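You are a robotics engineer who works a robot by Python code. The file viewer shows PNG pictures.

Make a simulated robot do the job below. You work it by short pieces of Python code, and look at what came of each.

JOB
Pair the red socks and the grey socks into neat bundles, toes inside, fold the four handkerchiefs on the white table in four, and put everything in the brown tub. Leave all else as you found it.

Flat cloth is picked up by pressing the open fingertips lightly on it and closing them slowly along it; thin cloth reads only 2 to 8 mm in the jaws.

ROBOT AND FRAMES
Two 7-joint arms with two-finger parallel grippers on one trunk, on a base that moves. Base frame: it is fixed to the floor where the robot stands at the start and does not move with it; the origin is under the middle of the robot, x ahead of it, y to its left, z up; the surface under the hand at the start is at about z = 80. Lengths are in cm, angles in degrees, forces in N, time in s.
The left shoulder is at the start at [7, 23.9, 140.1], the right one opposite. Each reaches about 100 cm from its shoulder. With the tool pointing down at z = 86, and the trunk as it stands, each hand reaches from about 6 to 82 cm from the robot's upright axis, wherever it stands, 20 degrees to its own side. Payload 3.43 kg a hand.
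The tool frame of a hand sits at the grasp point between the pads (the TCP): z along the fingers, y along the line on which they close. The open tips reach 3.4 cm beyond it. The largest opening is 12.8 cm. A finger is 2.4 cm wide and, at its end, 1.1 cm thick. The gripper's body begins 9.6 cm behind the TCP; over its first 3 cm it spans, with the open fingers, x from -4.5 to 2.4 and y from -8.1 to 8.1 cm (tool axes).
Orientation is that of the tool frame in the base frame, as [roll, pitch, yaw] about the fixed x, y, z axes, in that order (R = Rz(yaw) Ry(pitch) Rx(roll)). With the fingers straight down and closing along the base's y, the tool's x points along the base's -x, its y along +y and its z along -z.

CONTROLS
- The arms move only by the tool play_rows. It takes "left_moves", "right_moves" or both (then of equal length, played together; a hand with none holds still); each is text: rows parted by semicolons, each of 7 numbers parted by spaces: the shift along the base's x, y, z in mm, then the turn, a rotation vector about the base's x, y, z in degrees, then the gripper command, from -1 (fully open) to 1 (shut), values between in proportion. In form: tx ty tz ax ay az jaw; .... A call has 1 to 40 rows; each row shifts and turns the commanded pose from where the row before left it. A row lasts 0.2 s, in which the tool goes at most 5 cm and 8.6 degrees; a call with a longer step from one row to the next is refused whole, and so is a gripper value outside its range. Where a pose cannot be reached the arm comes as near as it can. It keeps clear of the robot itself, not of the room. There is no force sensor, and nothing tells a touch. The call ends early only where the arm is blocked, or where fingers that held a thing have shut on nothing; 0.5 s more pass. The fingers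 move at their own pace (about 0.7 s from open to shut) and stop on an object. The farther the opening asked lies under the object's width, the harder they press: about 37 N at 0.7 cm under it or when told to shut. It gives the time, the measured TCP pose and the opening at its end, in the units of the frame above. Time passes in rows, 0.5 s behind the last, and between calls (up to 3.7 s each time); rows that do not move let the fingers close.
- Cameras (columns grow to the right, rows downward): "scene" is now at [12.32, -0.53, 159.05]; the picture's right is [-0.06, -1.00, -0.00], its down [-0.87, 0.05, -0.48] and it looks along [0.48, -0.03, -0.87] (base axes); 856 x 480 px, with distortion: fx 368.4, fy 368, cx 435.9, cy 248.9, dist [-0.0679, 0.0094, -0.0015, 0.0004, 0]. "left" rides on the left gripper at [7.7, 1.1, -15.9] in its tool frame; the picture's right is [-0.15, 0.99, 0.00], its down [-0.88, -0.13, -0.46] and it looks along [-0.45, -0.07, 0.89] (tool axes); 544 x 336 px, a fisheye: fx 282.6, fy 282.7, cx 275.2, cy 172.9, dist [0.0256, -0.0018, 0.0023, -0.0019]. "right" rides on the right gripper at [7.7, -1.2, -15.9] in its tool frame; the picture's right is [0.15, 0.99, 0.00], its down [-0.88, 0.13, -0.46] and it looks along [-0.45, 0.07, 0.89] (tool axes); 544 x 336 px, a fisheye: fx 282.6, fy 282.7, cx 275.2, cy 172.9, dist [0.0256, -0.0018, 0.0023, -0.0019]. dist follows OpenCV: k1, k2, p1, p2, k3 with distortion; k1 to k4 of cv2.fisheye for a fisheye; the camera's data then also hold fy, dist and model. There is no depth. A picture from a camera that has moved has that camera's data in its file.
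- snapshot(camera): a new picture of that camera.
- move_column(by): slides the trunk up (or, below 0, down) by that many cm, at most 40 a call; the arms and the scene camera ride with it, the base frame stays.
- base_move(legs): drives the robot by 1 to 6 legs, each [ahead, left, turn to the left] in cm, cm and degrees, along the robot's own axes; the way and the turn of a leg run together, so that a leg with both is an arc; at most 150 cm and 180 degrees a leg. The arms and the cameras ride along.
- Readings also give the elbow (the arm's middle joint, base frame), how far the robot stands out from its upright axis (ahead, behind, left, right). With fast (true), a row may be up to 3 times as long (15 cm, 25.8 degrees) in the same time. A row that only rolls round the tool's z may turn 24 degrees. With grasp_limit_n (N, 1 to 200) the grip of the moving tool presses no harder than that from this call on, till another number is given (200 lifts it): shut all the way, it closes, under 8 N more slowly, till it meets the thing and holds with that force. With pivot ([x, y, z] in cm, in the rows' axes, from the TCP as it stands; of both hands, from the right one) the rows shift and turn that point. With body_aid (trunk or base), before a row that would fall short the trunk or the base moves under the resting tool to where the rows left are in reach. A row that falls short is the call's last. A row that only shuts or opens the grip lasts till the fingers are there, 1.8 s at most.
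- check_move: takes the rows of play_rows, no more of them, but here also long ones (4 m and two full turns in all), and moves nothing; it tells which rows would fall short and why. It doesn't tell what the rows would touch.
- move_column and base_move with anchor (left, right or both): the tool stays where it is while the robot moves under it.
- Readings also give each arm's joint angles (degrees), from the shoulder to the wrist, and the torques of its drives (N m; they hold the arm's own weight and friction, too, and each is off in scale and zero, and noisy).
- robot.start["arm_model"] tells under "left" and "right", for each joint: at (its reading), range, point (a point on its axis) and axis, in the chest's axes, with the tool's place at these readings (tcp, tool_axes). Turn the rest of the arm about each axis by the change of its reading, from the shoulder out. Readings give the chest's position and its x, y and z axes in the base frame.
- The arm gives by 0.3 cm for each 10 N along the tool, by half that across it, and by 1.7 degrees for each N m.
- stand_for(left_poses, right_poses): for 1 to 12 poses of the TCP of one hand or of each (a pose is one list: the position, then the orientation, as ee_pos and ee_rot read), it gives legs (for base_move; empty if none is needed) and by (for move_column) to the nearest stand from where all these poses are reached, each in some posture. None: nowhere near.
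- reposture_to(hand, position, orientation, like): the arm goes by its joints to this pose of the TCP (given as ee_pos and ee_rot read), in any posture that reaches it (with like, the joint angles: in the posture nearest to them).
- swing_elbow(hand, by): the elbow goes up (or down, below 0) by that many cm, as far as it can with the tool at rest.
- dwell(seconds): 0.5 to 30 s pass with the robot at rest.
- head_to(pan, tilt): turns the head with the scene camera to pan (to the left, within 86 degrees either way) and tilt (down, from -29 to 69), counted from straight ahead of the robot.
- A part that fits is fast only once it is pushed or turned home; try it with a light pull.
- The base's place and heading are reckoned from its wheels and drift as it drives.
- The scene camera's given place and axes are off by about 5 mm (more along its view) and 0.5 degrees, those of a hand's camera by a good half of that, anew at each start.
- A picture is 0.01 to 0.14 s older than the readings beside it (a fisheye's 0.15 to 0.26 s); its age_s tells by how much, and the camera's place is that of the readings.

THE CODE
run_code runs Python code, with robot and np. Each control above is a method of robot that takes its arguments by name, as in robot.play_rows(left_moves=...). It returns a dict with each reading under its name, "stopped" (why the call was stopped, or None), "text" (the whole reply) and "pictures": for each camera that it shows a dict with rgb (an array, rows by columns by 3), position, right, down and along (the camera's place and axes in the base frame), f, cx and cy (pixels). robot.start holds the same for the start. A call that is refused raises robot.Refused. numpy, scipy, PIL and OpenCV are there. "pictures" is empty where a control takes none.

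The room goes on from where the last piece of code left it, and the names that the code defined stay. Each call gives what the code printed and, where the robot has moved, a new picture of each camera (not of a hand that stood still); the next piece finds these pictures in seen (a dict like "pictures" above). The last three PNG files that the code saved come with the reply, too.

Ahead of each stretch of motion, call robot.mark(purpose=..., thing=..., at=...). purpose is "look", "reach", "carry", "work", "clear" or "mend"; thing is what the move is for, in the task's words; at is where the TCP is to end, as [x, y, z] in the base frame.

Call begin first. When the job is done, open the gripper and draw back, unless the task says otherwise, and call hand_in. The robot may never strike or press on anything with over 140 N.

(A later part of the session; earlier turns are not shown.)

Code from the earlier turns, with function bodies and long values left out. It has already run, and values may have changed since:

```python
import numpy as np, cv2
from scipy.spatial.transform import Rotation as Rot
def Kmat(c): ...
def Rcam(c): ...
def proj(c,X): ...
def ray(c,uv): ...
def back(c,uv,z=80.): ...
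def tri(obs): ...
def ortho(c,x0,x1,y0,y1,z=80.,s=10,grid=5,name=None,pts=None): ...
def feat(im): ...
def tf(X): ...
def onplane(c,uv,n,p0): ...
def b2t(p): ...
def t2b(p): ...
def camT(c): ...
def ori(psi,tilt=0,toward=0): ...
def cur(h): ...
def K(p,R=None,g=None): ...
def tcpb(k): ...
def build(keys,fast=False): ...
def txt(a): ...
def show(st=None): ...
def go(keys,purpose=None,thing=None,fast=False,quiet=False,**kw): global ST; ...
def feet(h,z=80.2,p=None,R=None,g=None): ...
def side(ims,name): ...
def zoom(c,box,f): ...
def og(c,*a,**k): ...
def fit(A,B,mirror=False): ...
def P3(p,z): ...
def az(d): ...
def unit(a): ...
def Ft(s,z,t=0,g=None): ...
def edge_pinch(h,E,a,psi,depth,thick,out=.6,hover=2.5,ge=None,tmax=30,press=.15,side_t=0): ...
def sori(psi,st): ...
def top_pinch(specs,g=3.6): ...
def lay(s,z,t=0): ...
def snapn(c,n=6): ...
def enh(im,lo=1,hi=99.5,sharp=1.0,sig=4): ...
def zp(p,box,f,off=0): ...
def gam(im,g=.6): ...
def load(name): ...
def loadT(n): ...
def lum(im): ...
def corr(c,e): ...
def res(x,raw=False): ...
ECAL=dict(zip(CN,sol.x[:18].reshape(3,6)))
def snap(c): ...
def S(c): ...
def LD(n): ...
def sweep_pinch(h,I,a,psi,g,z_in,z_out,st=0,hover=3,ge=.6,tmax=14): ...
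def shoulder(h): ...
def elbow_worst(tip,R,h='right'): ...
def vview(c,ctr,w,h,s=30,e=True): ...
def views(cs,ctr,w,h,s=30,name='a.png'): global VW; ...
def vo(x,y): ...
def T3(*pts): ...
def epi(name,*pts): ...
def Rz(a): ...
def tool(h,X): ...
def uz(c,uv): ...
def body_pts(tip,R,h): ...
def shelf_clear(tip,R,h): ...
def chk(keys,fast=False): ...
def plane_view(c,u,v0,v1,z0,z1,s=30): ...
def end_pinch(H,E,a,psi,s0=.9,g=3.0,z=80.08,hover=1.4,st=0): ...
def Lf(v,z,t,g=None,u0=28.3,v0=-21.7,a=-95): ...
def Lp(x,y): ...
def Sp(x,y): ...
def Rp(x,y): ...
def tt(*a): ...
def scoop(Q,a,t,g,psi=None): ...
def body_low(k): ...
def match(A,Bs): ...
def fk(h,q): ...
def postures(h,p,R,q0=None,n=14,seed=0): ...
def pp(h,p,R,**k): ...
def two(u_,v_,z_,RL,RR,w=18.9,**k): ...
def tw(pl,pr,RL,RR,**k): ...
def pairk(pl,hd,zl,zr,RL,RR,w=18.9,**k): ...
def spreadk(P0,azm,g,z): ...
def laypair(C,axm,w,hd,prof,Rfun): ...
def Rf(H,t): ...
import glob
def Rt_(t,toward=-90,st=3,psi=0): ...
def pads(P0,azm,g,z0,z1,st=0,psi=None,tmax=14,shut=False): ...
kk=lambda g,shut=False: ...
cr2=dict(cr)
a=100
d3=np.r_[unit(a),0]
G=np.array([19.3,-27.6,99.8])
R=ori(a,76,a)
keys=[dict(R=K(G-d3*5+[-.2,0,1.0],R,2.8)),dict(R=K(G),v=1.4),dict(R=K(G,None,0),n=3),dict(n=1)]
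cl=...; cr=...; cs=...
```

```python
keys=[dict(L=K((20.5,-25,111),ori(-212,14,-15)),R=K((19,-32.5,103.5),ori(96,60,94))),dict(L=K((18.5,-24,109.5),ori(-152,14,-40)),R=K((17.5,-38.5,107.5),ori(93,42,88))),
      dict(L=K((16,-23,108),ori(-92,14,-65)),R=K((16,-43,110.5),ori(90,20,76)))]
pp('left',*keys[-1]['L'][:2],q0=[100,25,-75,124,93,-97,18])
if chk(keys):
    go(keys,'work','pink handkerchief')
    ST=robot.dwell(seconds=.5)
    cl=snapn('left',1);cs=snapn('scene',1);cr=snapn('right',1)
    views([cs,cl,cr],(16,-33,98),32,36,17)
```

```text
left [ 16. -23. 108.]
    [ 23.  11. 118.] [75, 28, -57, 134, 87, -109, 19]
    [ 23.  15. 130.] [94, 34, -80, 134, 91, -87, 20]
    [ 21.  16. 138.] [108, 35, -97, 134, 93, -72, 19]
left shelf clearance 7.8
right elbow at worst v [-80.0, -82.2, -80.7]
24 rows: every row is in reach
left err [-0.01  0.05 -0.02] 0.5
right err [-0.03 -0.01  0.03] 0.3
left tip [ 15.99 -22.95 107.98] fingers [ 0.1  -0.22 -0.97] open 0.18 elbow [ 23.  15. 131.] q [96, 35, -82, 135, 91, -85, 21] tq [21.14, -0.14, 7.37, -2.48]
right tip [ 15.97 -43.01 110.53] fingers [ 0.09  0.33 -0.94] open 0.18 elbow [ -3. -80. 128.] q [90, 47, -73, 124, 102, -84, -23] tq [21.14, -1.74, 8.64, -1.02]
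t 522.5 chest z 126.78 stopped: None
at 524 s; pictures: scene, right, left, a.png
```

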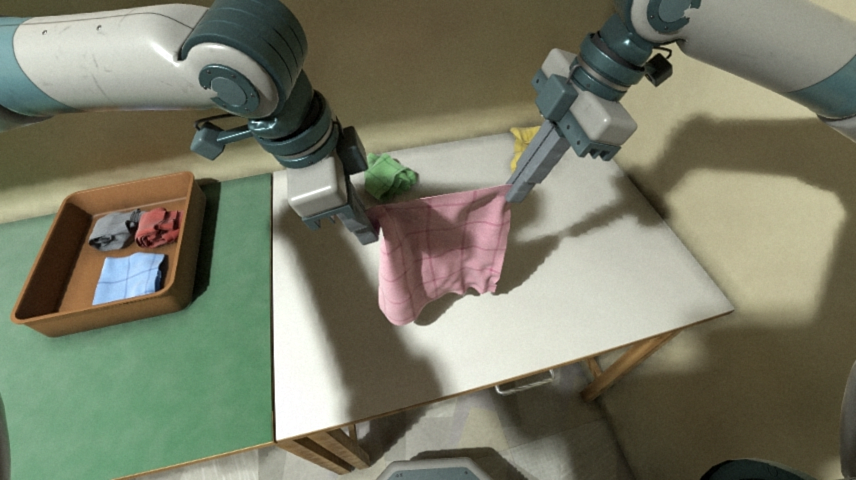

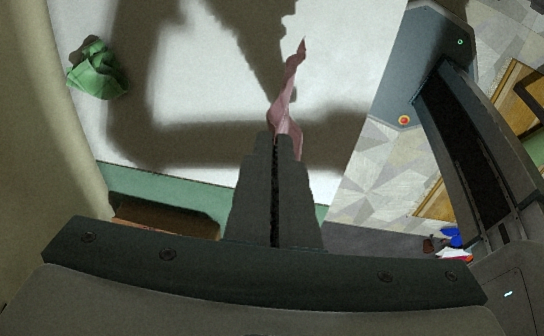

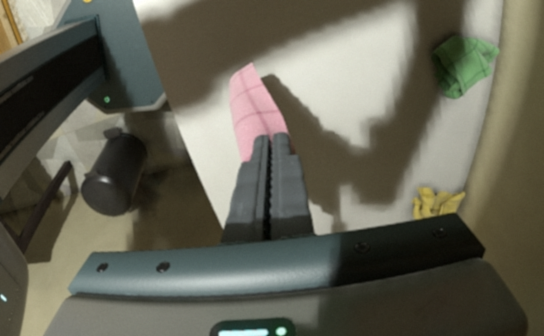

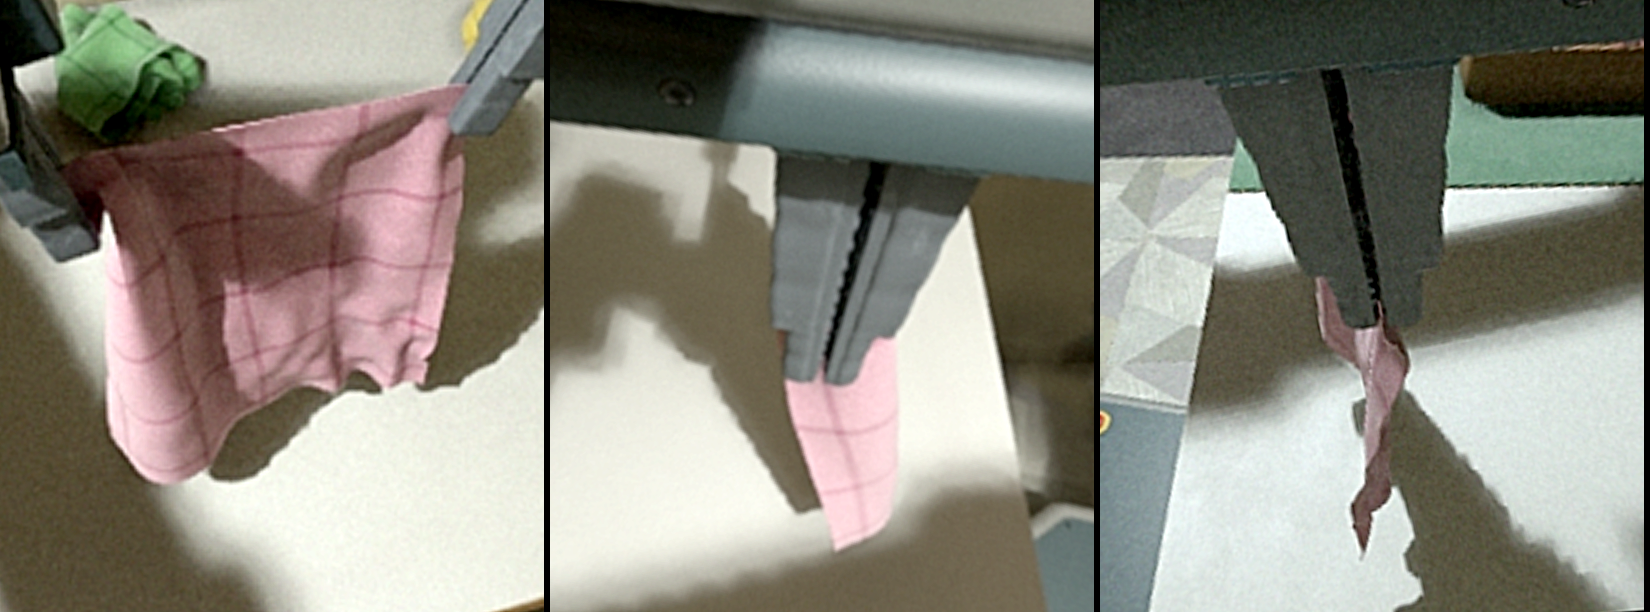

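```python
def byexit(X,R,dep,side=-1):
    "fingertip for a given exit point of the top edge (dep up the finger, on its -x or +x side)"
    return K(np.array(X,float)+R[:,2]*dep-R[:,0]*1.2*side,R)
def lay2(u_,v_,zl,zr,RL,RR,w=19.3,dl=5.0,dr=1.8,**k): return dict(L=byexit((u_,v_,zl),RL,dl),R=byexit((u_,v_-w,zr),RR,dr),**k)
print(T3((108,430),(835,550)),T3((420,385),(1362,552)))
keys=[lay2(12,-23,111.5,111,ori(-91,8,-65),ori(90,18,80),v=1.8),lay2(13,-23.3,108.5,108.3,ori(-90,5,-40),ori(90,18,80),v=1.5),
      lay2(17.5,-24,105,105,ori(-90,8,30),ori(90,18,76),v=2),lay2(27,-24.8,97,96.5,ori(-90,20,55),ori(90,20,68),v=2.6),
      lay2(35.5,-25.2,89.5,88,ori(-90,28,65),ori(90,22,60),v=2.6),lay2(41,-25.4,86.3,84.7,ori(-90,32,68),ori(90,23,54),v=2.2),lay2(45,-25.5,85.8,84.2,ori(-90,33,68),ori(90,24,50),v=2)]
for k in keys: print(np.round(k['L'][0],1),np.round(k['R'][0],1))
pp('left',*keys[-1]['L'][:2]);pp('left',*keys[3]['L'][:2])
print(chk(keys))
```

```text
[ 15.1 -21.8  89.7] [1.3, 1.6]
[ 15.  -43.3  85.9] [0.9, 1.3]
[ 15.11004408 -21.78160252  89.72086973] [ 14.97704785 -43.29730424  85.85724997]
[ 12.3 -22.4 106.4] [ 12.1 -42.9 108.9]
[ 13.3 -22.4 103.5] [ 13.1 -43.2 106.2]
[ 18.1 -22.5 100.1] [ 17.6 -43.9 102.9]
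[ 27.9 -22.2  92.6] [ 27.3 -44.7  94.4]
[ 36.4 -22.   85.6] [ 35.9 -45.1  85.9]
[ 41.9 -21.9  82.6] [ 41.5 -45.3  82.7]
[ 46.  -21.9  82.2] [ 45.5 -45.4  82.2]
left [ 45.95288556 -21.94152547  82.21262378]
    [ 12. -17. 102.] [49, -16, -13, 49, -33, -104, -65]
    [ 22.  -9. 114.] [73, 2, -95, 49, 55, -97, -27]
    [ 23. -13. 122.] [87, -4, -133, 49, 92, -79, -22]
left [ 27.94687124 -22.24772773  92.6377367 ]
    [ 23.   4. 114.] [72, 19, -81, 106, 64, -115, 3]
    [ 25.   3. 126.] [90, 18, -104, 106, 78, -95, 11]
    [ 24.  -3. 138.] [108, 9, -128, 106, 91, -71, 13]
right elbow at worst v [-81.3, -81.3, -80.4, -77.6, -73.2, -69.4, -66.3]
24 rows: every row is in reach
True
at 524 s; pictures: scene
```

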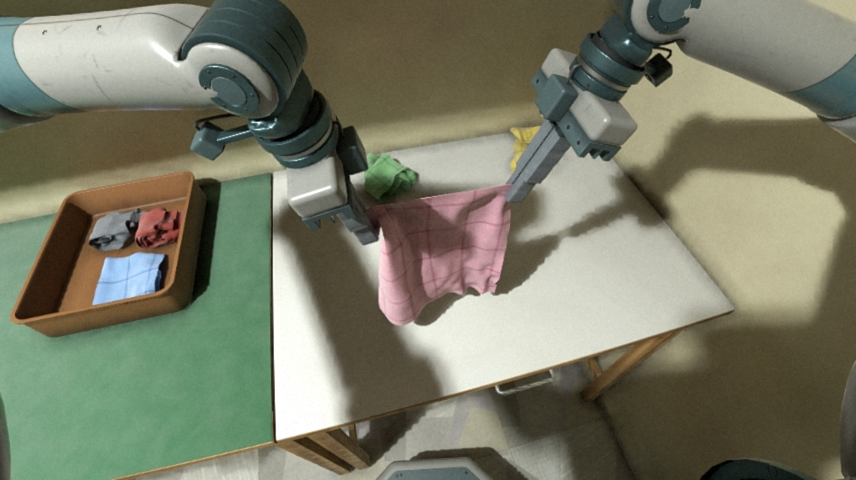

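```python
go(keys,'work','pink handkerchief')
cl=snapn('left',2);cs=snapn('scene',2);cr=snapn('right',2)
side([og(cs,10,52,-54,-12,s=13),og(cl,10,52,-54,-12,s=13),og(cr,10,52,-54,-12,s=13)],'a.png')
```

```text
left err [-0.05 -0.06  0.08] 0.2
right err [-0.05  0.01 -0.08] 0.4
left tip [ 45.91 -22.    82.3 ] fingers [ 0.21  0.51 -0.84] open 0.18 elbow [ 23.  -9. 118.] q [80, 1, -112, 52, 71, -90, -22] tq [31.51, 0.1, 5.65, -1.8]
right tip [ 45.47 -45.37  82.1 ] fingers [ 0.26  0.31 -0.91] open 0.18 elbow [  7. -67. 113.] q [69, 23, -81, 63, 83, -60, -65] tq [28.86, -0.54, 8.13, 1.99]
t 529.0 chest z 126.62 stopped: None
at 529 s; pictures: scene, right, left, a.png
```

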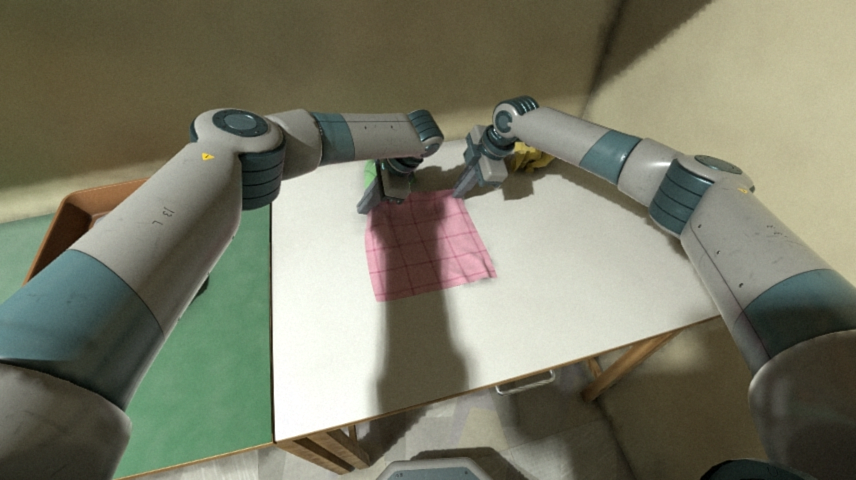

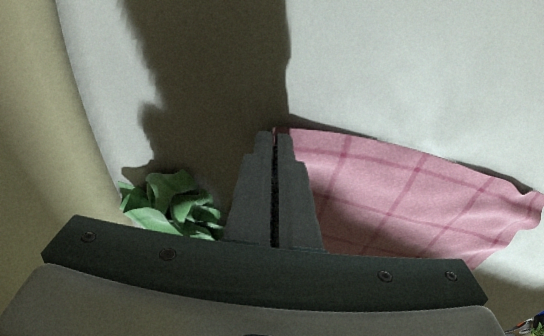

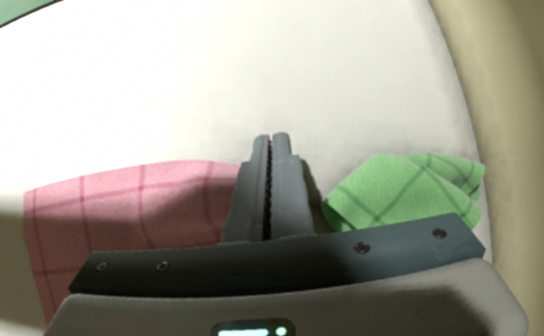

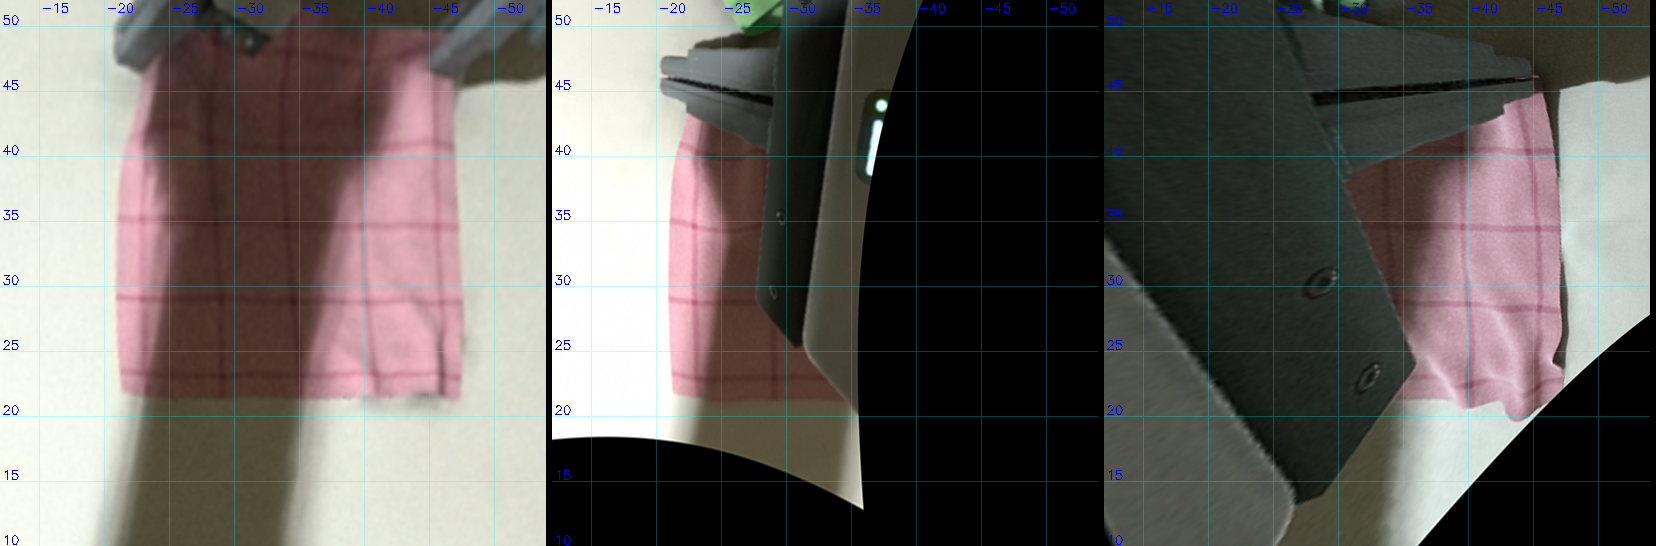

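```python
def fo(fw,out,side):
    "closing axis in the u-z plane; fingers lean forward by fw and, within their plane, to the left by out"
    R=ori(-90 if side=='L' else 90,0,0)
    R=Rot.from_euler('x',out,degrees=True).as_matrix()@R
    return Rot.from_euler('y',-fw,degrees=True).as_matrix()@R
print(np.round(fo(14,30,'L')[:,2],2),np.round(fo(15,18,'R')[:,2],2))
def fold2(u_,z_,fw,ol,orr,v_=-25.45,w=19.4,dz=0,**k):
    return dict(L=byexit((u_,v_,z_+dz),fo(fw,ol,'L'),5.0),R=byexit((u_,v_-w,z_),fo(fw,orr,'R'),1.8),**k)
keys=[fold2(41.5,89.5,12,28,16,dz=1,v=2.2),fold2(35,92,16,26,14,dz=.7,v=2.2),fold2(28,89.5,30,28,12,dz=.8,v=2.2),fold2(23.5,85.2,42,30,10,dz=1.2,v=1.8),fold2(22.2,83.7,44,32,10,dz=1.3,v=1.2)]
for k in keys: print(np.round(k['L'][0],1),np.round(k['R'][0],1),round(body_low(k['L']),1),round(body_low(k['R']),1))
pp('left',*keys[-1]['L'][:2]);pp('right',*keys[-1]['R'][:2])
print(chk(keys))
```

```text
[ 0.21  0.5  -0.84] [ 0.25  0.31 -0.92]
[ 42.3 -22.   86.7] [ 41.9 -45.5  87.5] 94.2 97.4
[ 36.1 -22.2  88.9] [ 35.6 -45.6  90. ] 96.0 99.4
[ 29.9 -22.   87. ] [ 29.  -45.6  87.8] 91.0 94.3
[ 26.  -21.9  83.6] [ 24.8 -45.7  83.7] 84.9 87.5
[ 24.7 -21.8  82.4] [ 23.6 -45.7  82.3] 83.0 85.6
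left [ 24.70378312 -21.78274596  82.40725668]
    [ 22. -12. 118.] [81, -3, -127, 102, 60, -109, 50]
    [ 22. -15. 122.] [87, -8, -135, 102, 67, -100, 54]
    [ 20. -19. 126.] [93, -14, -143, 102, 74, -90, 58]
right [ 23.5761403  -45.71920258  82.274965  ]
    [-24. -59.  86.] [5, 18, -19, 126, 19, -77, -76]
    [-11. -80. 106.] [47, 49, -83, 126, 13, -60, -17]
    [  5. -74. 126.] [93, 32, -146, 126, -5, -56, 40]
right elbow at worst v [-69.3, -74.6, -79.1, -80.1, -80.2]
17 rows: every row is in reach
True
at 529 s; pictures: scene
```

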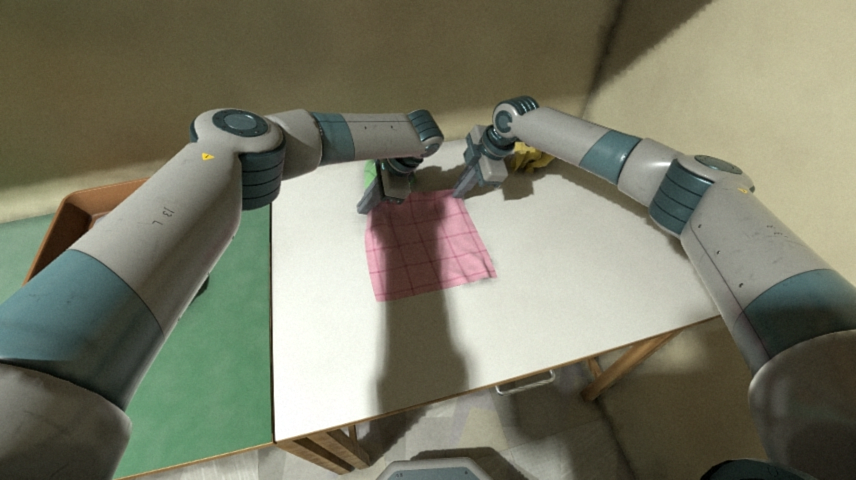

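```python
keys=[fold2(41.5,89.5,12,28,16,dz=1,v=2.2),fold2(35,92,16,26,14,dz=.7,v=2.2),fold2(28,89.5,28,27,12,dz=.8,v=2.2),fold2(23.6,85.4,39,29,10,dz=1.2,v=1.8),fold2(21.7,83.6,42,31,10,dz=1.3,v=1.2)]
if chk(keys):
    go(keys,'work','pink handkerchief')
    cl=snapn('left',2);cs=snapn('scene',2);cr=snapn('right',2)
    side([gam(og(cs,14,40,-54,-14,z=80.5,s=13),.7),gam(og(cl,14,40,-54,-14,z=80.5,s=13),.7),gam(og(cr,14,40,-54,-14,z=80.5,s=13),.7)],'a.png')
```

```text
right elbow at worst v [-69.3, -74.6, -78.9, -80.0, -80.3]
18 rows: every row is in reach
left err [ 0.02  0.01 -0.03] 0.4
right err [-0.01  0.01  0.07] 0.4
left tip [ 24.18 -21.83  82.14] fingers [ 0.58  0.51 -0.64] open 0.18 elbow [ 22. -12. 119.] q [82, -3, -128, 104, 62, -106, 50] tq [24.85, -1.89, 6.21, 0.76]
right tip [ 23.01 -45.7   82.2 ] fingers [ 0.66  0.17 -0.73] open 0.18 elbow [-10. -80. 108.] q [51, 49, -88, 127, 15, -61, -14] tq [16.48, 4.61, 6.93, 4.7]
t 533.3 chest z 126.57 stopped: None
at 533 s; pictures: scene, right, left, a.png
```

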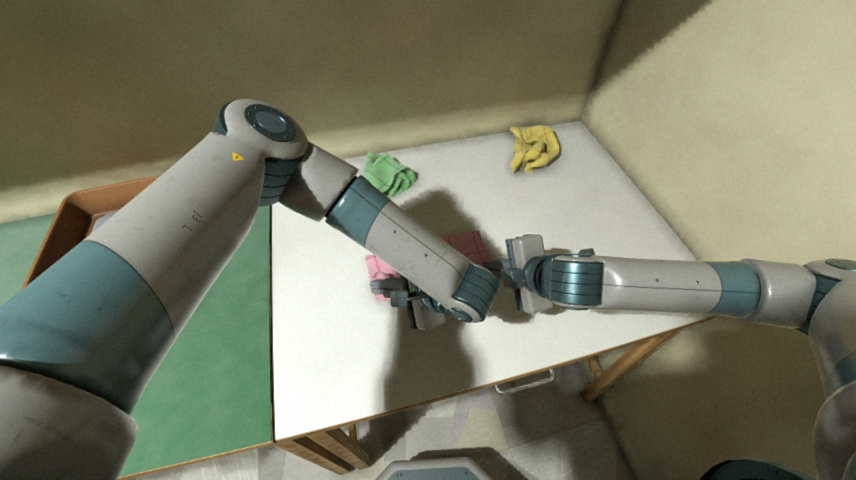

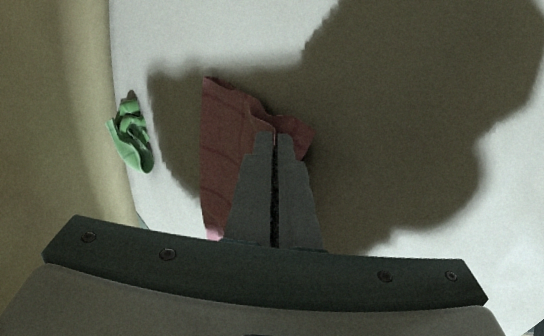

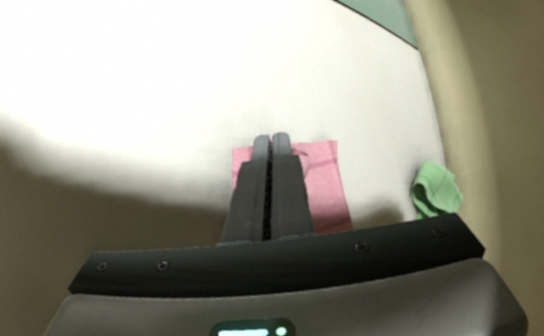

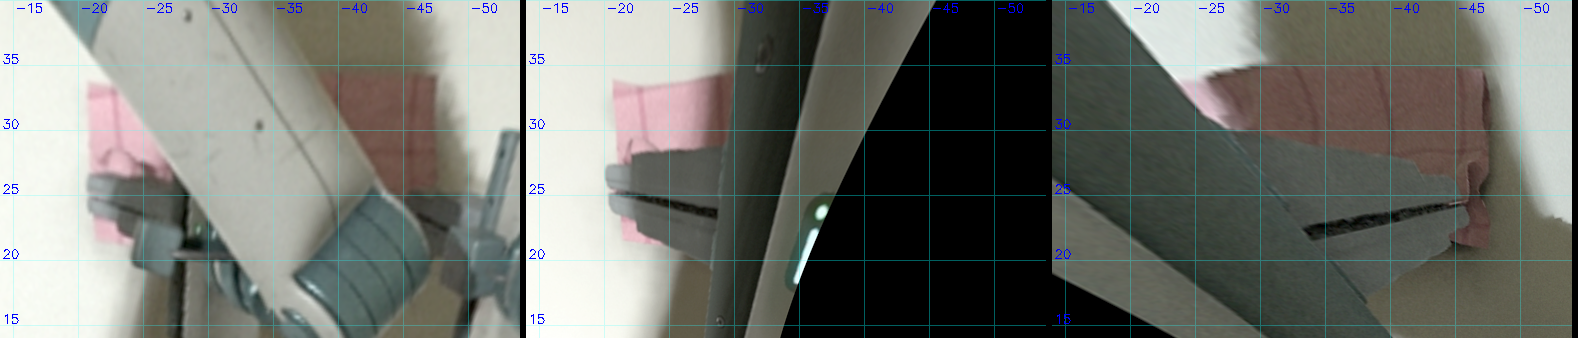

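```python
pl,Rl=cur('left');pr,Rr=cur('right')
keys=[dict(L=K(pl+[.5,0,.6],None,1.8),R=K(pr+[.5,-.1,.6],None,1.8),n=3),dict(L=K(pl+[-3,.6,1.0],None,2.2),R=K(pr+[-3,-.6,1.0],None,2.2),v=1.5),
      dict(L=K(pl+[-6,1.5,3.5],fo(36,22,'L'),3),R=K(pr+[-5,-2,3.5],fo(36,10,'R'),3),v=2),
      dict(L=K((21,-21,89),ori(-95,15,20),5),R=K((22,-51,90),ori(70,22,20),4),v=3.5)]
if chk(keys):
    go(keys,'clear','pink handkerchief')
    cl=snapn('left',2);cs=snapn('scene',2);cr=snapn('right',2)
    side([gam(og(cs,14,40,-54,-14,z=80.6,s=20),.7),gam(og(cr,14,40,-54,-14,z=80.6,s=20),.7)],'a.png')
```

```text
right elbow at worst v [-80.3, -81.5, -82.9, -82.2]
12 rows: every row is in reach
left err [-0.01  0.01  0.04] 0.5
right err [ 0.05 -0.09  0.03] 0.1
left tip [ 20.99 -20.99  89.04] fingers [ 0.25  0.09 -0.97] open 4.99 elbow [ 25.   6. 129.] q [96, 21, -117, 125, 68, -78, 26] tq [22.97, -0.24, 6.93, 0.56]
right tip [ 22.05 -51.09  90.03] fingers [ 0.35  0.13 -0.93] open 4.07 elbow [ -8. -82. 116.] q [66, 52, -80, 124, 58, -74, -8] tq [18.97, 2.68, 7.96, 2.52]
t 536.4 chest z 126.75 stopped: None
at 536 s; pictures: scene, right, left, a.png
```

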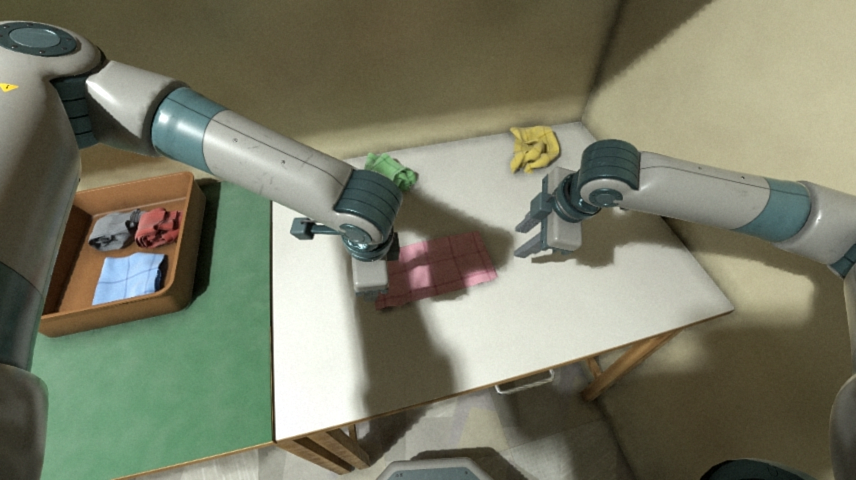

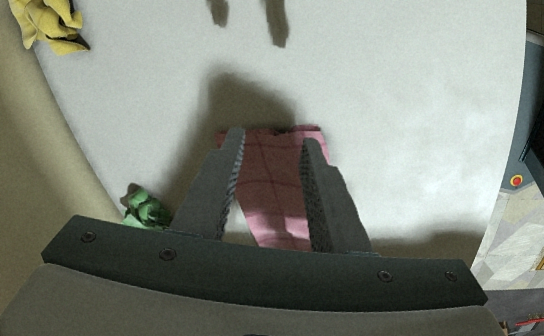

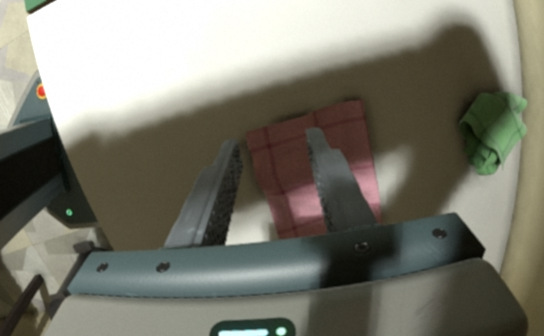

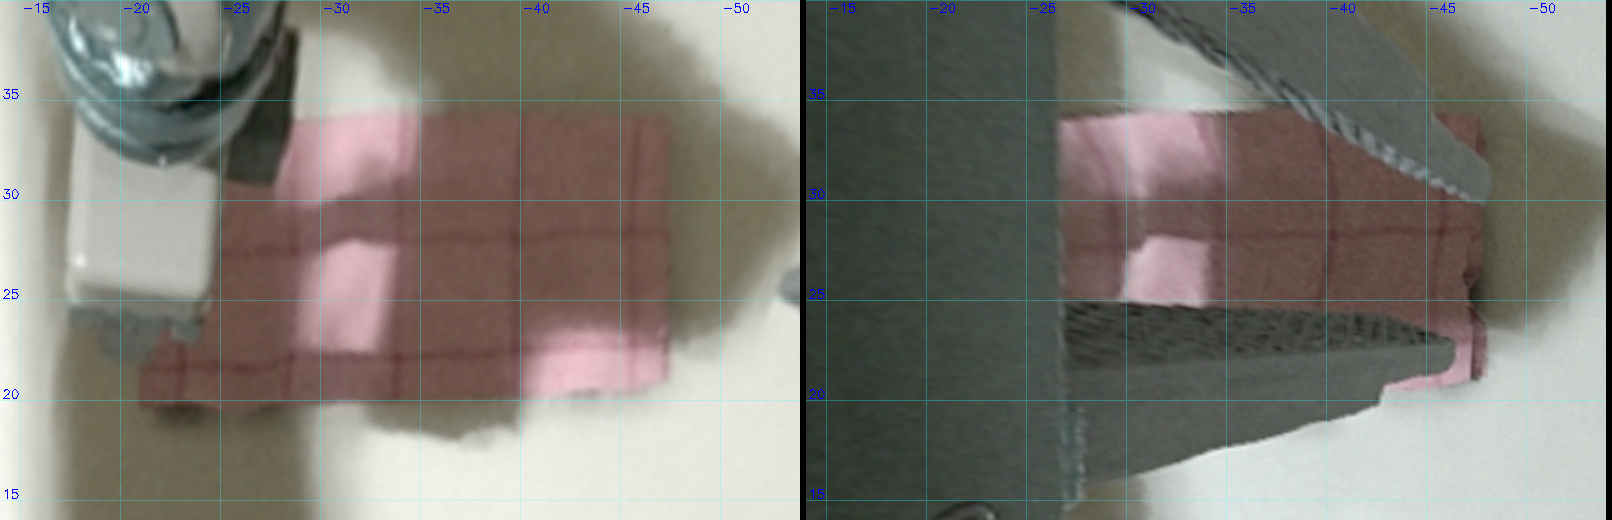

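```python
def find(cam,P,maxd=60,box=(20,10,524,215)):
    out={}
    for f in sorted(glob.glob('pics/*_%s.png'%cam),key=lambda s:int(s[5:].split('_')[0])):
        n=f[5:-4]
        try: c=corr(loadT(n),ECAL[cam])
        except Exception: continue
        px=proj(c,np.array([P],float))[0];d=np.linalg.norm(c['position']-P)
        if box[0]<px[0]<box[2] and box[1]<px[1]<box[3] and d<maxd and (np.array(P)-c['position'])@c['along']>0:
            out.setdefault(tuple(np.round(c['position']/1.5).astype(int)),[]).append((n,c))
    res=[]
    for k,v in out.items():
        c=dict(v[-1][1]);c['rgb']=np.mean([x[1]['rgb'] for x in v[-6:]],0).astype(np.uint8);res.append((v[-1][0],c))
    return res
ry=find('right',(55,-68,82),48)
print([(n,np.round(c['position']).tolist()) for n,c in ry])
cs=snapn('scene',8)
sel=[c for n,c in ry][-6:]
views([cs]+sel[:2],(56,-70,82),22,22,24);views(sel[2:5],(56,-70,82),22,22,24,name='b.png')
```

```text
[('101_right', [22.0, -61.0, 113.0]), ('515_right', [28.0, -68.0, 110.0]), ('863_right', [26.0, -60.0, 105.0]), ('874_right', [37.0, -63.0, 96.0]), ('886_right', [34.0, -64.0, 100.0])]
at 536 s; pictures: a.png, b.png
```

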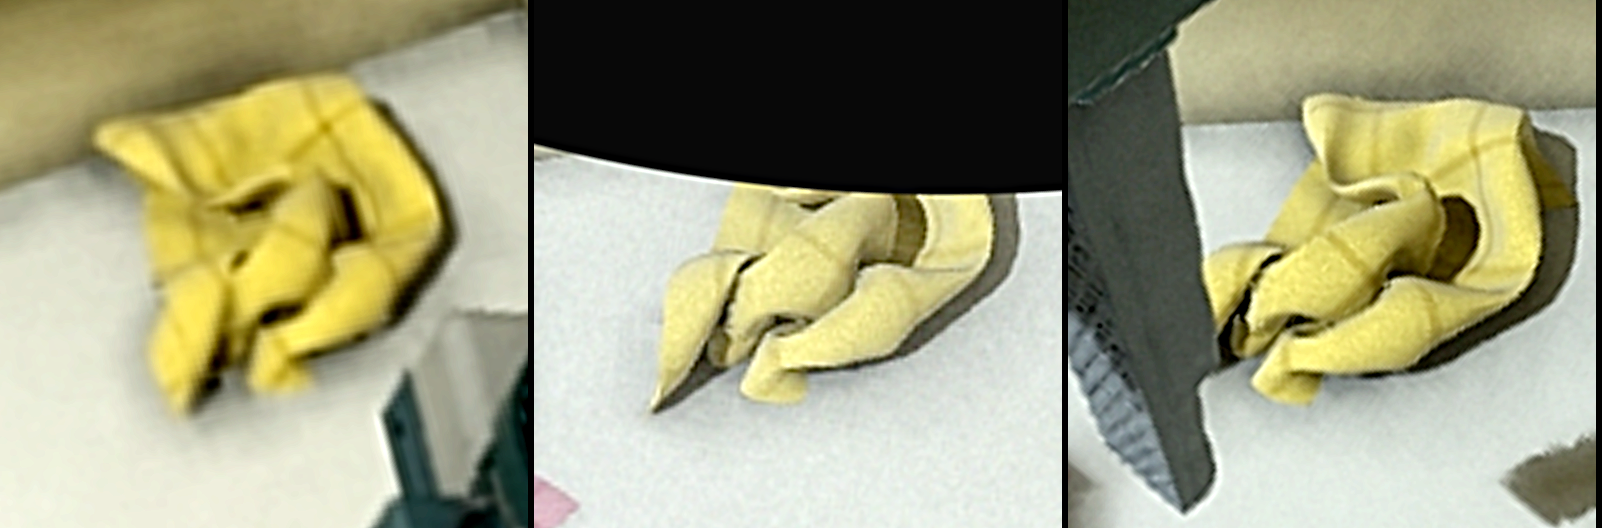

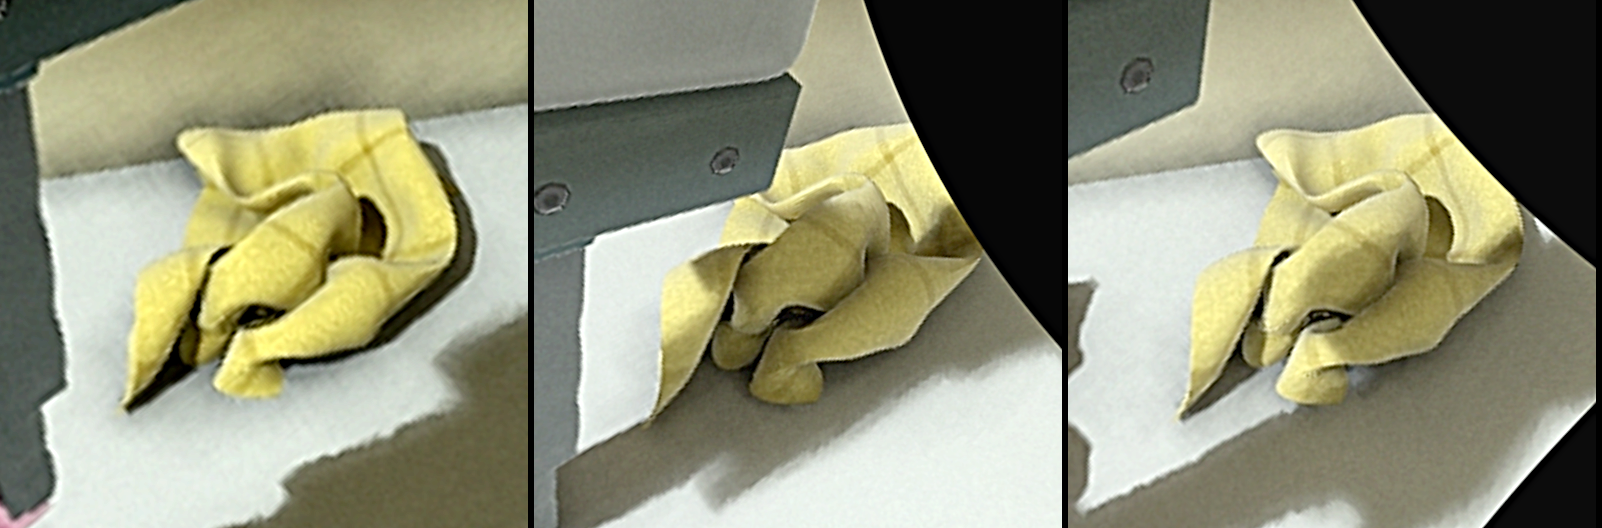

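```python
Y=dict(ry)
views([cs,Y['863_right'],Y['874_right'],Y['886_right']],(52.5,-64.5,81.5),9,10,44)
```

```text
at 536 s; pictures: a.png
```

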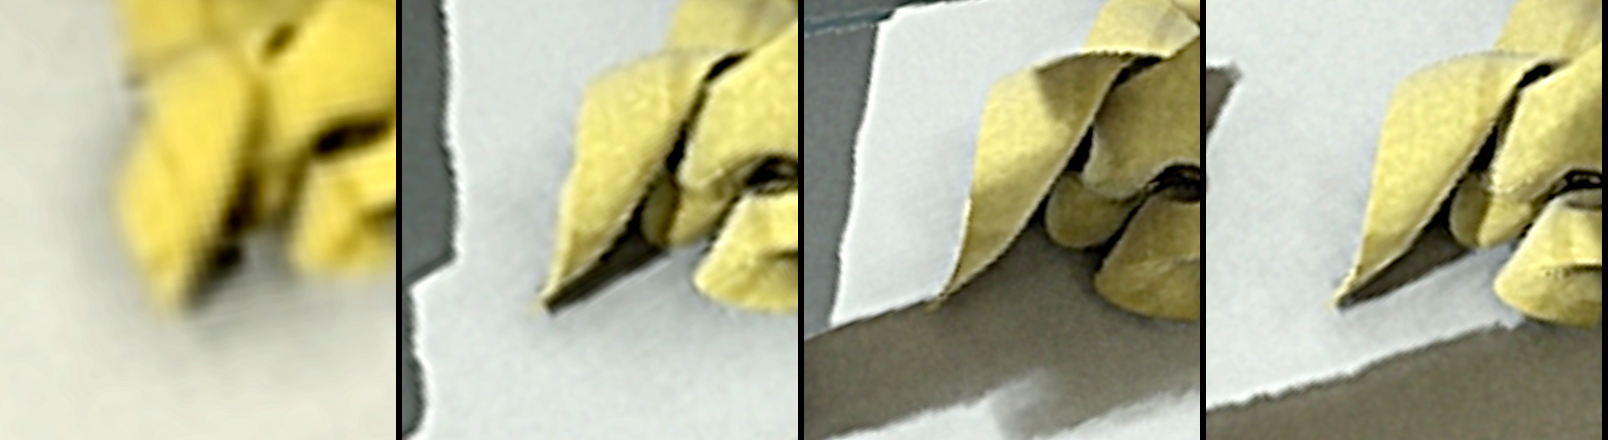

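```python
T3((170,322),(538,312),(932,308),(1335,308))
T3((152,70),(590,85),(990,85),(1395,88))
T3((245,70),(712,70),(1118,65),(1522,72))
match([(600,245),(640,185),(670,130)],[(1335,308),(1400,240),(1450,170),(1490,120),(1522,72)])
match([(185,280),(205,230),(228,170)],[(932,308),(965,280),(1020,210),(1070,140),(1118,65)])
match([(150,280),(122,215),(125,165),(138,115)],[(932,308),(958,265),(970,200),(978,140),(990,85)])
T3((225,255),(660,240),(1075,245),(1470,245))
```

```text
[ 51.  -62.8  80.3] [0.1, 0.1, 0.8, 0.4]
[ 54.3 -64.5  84.1] [1.6, 1.1, 2.0, 2.3]
[ 55.2 -67.4  83.4] [1.6, 1.2, 3.4, 1.3]
(600, 245) [1370.  271.] [ 47.31 -63.68  85.5 ] 0.0
(640, 185) [1427.  202.] [ 49.22 -64.78  85.23] 0.2
(670, 130) [1475.  138.] [ 52.22 -65.99  84.13] 0.0
(185, 280) [970. 274.] [ 51.71 -63.7   80.63] 0.0
(205, 230) [1005.  229.] [ 52.28 -64.55  81.38] 0.51
(228, 170) [1043.  178.] [ 52.74 -65.43  82.45] 0.42
(150, 280) [959. 259.] [ 52.97 -63.5   79.83] 0.3
(122, 215) [971. 195.] [ 54.97 -63.92  80.15] 0.14
(125, 165) [977. 151.] [ 55.13 -64.1   81.44] 0.32
(138, 115) [986. 105.] [ 54.9  -64.33  82.98] 0.1
[ 54.6 -66.4  78.5] [0.8, 1.7, 2.3, 1.2]
at 536 s; pictures: none, as the robot has not moved
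```

```python
Rm=sori(1.5,0);C=(27.2,-34.1)
keys=[dict(L=K((24,-27,88),ori(-48,8,10),6),R=K((32,-58,90),ori(25,28,0),3.5),v=3.5),dict(L=K(P3(C,84.5),Rm,6.4),R=K((44,-60.5,87),sori(-22,35),3.2),v=3.5)]+top_pinch({'L':(C,Rm,79.95)},6.4)
if chk(keys):
    go(keys,'reach','pink handkerchief',who='left')
    cl=snapn('left',2);cs=snapn('scene',2)
    side([gam(zoom(cl,(100,0,440,240),2.6),.7),gam(zoom(cs,(350,200,510,340),4.5),.8)],'b.png')
```

```text
right elbow at worst v [-81.1, -74.0]
29 rows: every row is in reach
left err [ 0.03 -0.04  0.18] 0.2
right err [-0.    0.07  0.01] 0.2
left tip [ 27.23 -34.14  80.13] fingers [ 0. -0. -1.] open 1.06 elbow [ 24.  -2. 118.] q [79, 11, -104, 88, 79, -74, 92] tq [24.32, -0.57, 6.85, 0.45]
right tip [ 44.   -60.43  87.01] fingers [ 0.53 -0.22 -0.82] open 3.17 elbow [  1. -72. 108.] q [59, 33, -66, 88, 33, -76, 62] tq [25.58, 2.22, 8.34, 3.64]
t 544.1 chest z 126.67 stopped: None
at 544 s; pictures: scene, right, left, b.png
```

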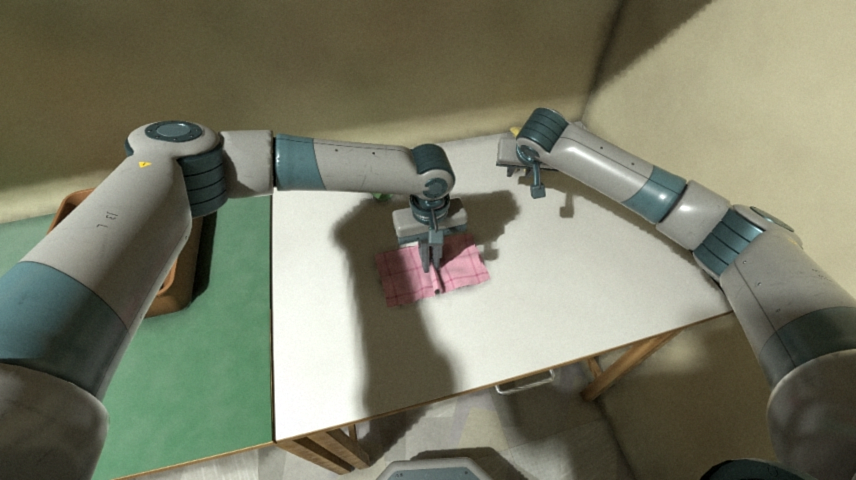

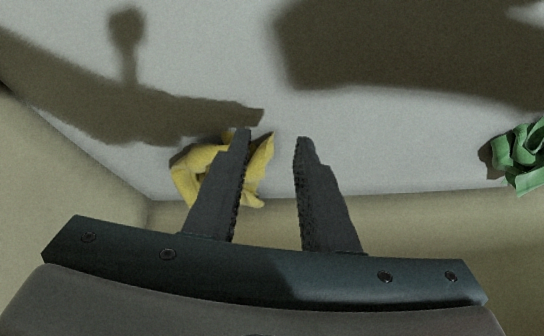

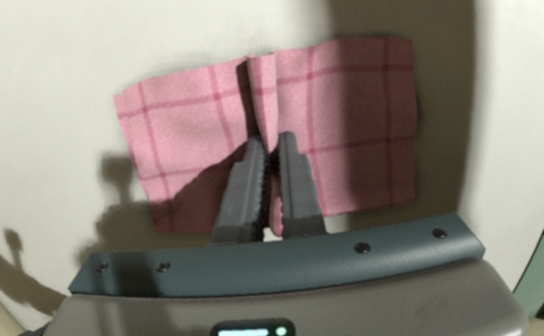

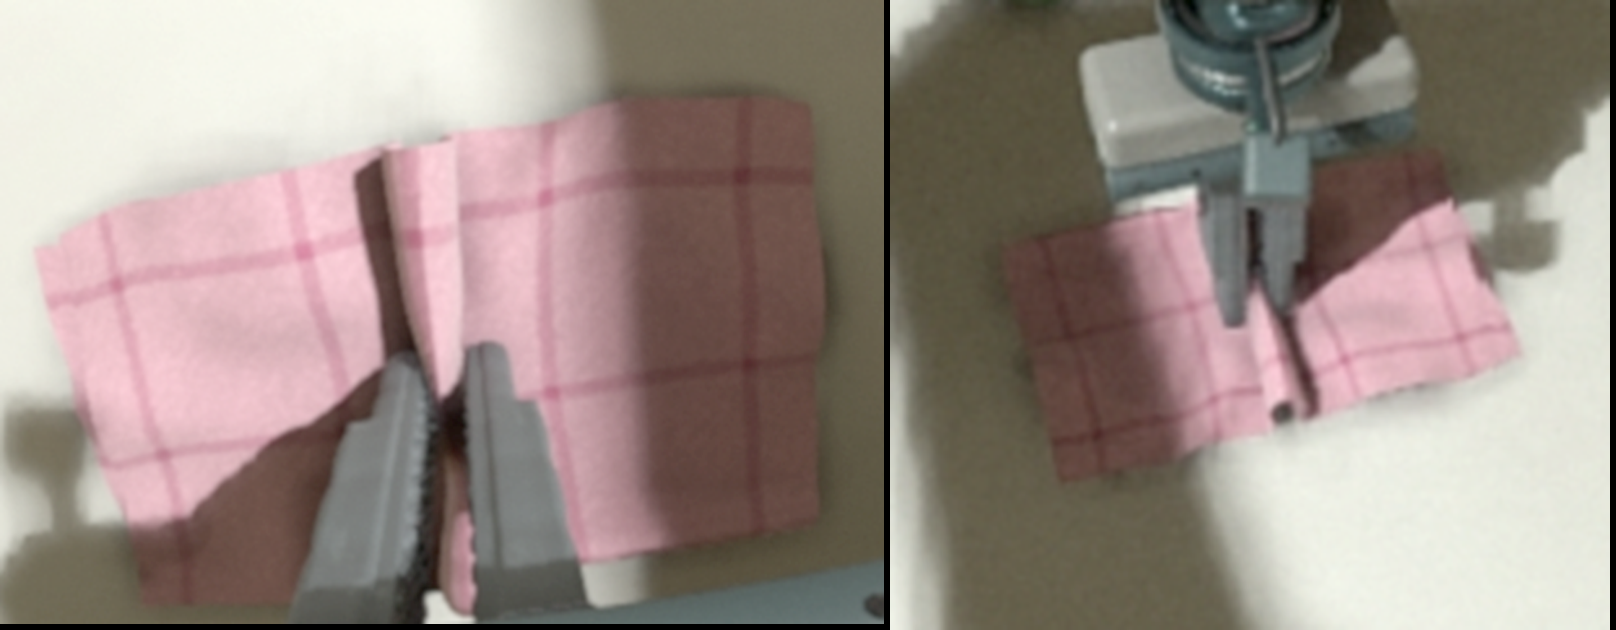

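```python
p,R=cur('left')
keys=[dict(L=K(p+[0,0,.5]),n=2),dict(L=K(p+[0,0,6]),v=1.8),dict(L=K((30,-29,96),sori(0,0)),v=2.5)]
if chk(keys):
    go(keys,'work','pink handkerchief')
    ST=robot.dwell(seconds=.5)
    cl=snapn('left',1);cs=snapn('scene',1)
    views([cs,cl],(30,-29,89),24,24,28)
```

```text
11 rows: every row is in reach
left err [-0.    0.04 -0.2 ] 0.1
left tip [ 30.   -28.96  95.8 ] fingers [ 0. -0. -1.] open 1.03 elbow [ 25.   5. 127.] q [92, 20, -98, 97, 90, -83, 88] tq [27.59, -0.13, 9.35, -0.54]
right tip [ 44.03 -60.44  86.99] fingers [ 0.53 -0.22 -0.82] open 3.17 elbow [  1. -72. 108.] q [59, 33, -66, 88, 33, -77, 62] tq [24.93, 2.68, 8.5, 3.45]
t 546.9 chest z 126.43 stopped: None
at 548 s; pictures: scene, left, a.png
```

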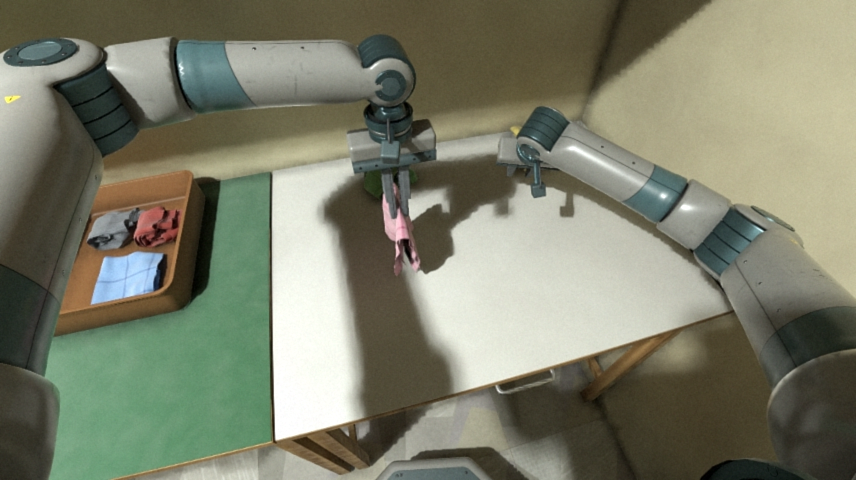

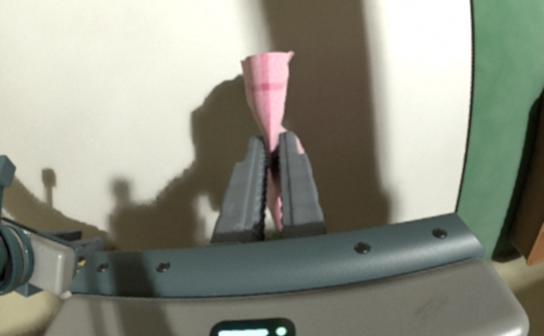

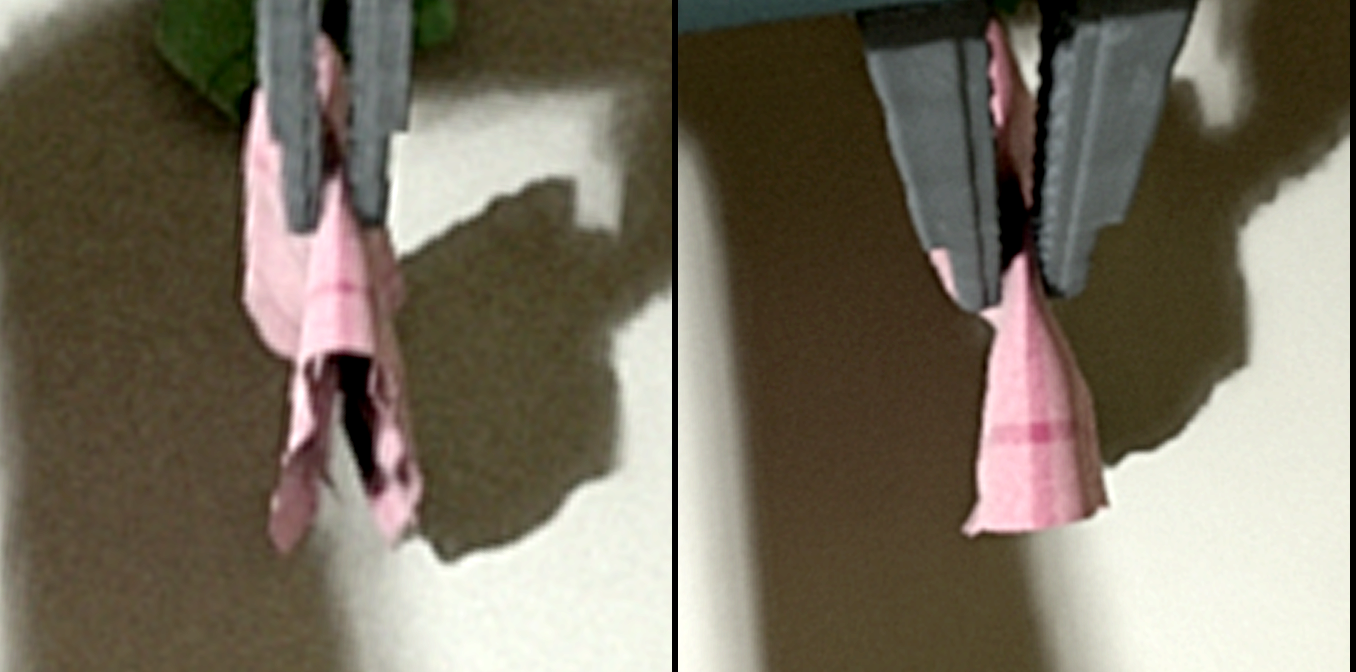

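```python
keys=[dict(L=K((34,-8,101),sori(0,2)),v=4.2),dict(L=K((38.5,26,101),sori(0,3)),v=4.2),dict(L=K((39.3,40.5,98),sori(0,3)),v=2.6),dict(L=K((39.3,41.8,93.5),sori(0,3)),v=1.8)]
if chk(keys):
    go(keys,'carry','pink handkerchief')
    ST=robot.dwell(seconds=.5)
    cl=snapn('left',1);cs=snapn('scene',1)
    views([cs,cl],(39,38,86),26,26,26)
```

```text
left shelf clearance 7.5
24 rows: every row is in reach
left err [-0.02 -0.01  0.08] 0.3
left tip [39.28 41.79 93.58] fingers [ 0.05 -0.   -1.  ] open 1.03 elbow [  4.  38. 126.] q [88, 75, -98, 64, 94, -77, 0] tq [15.71, 1.26, 7.85, 0.05]
right tip [ 44.05 -60.3   87.  ] fingers [ 0.53 -0.22 -0.82] open 3.17 elbow [  0. -72. 109.] q [58, 33, -66, 87, 33, -76, 62] tq [25.35, 2.3, 8.47, 3.89]
t 554.0 chest z 127.13 stopped: None
at 554 s; pictures: scene, left, a.png
```

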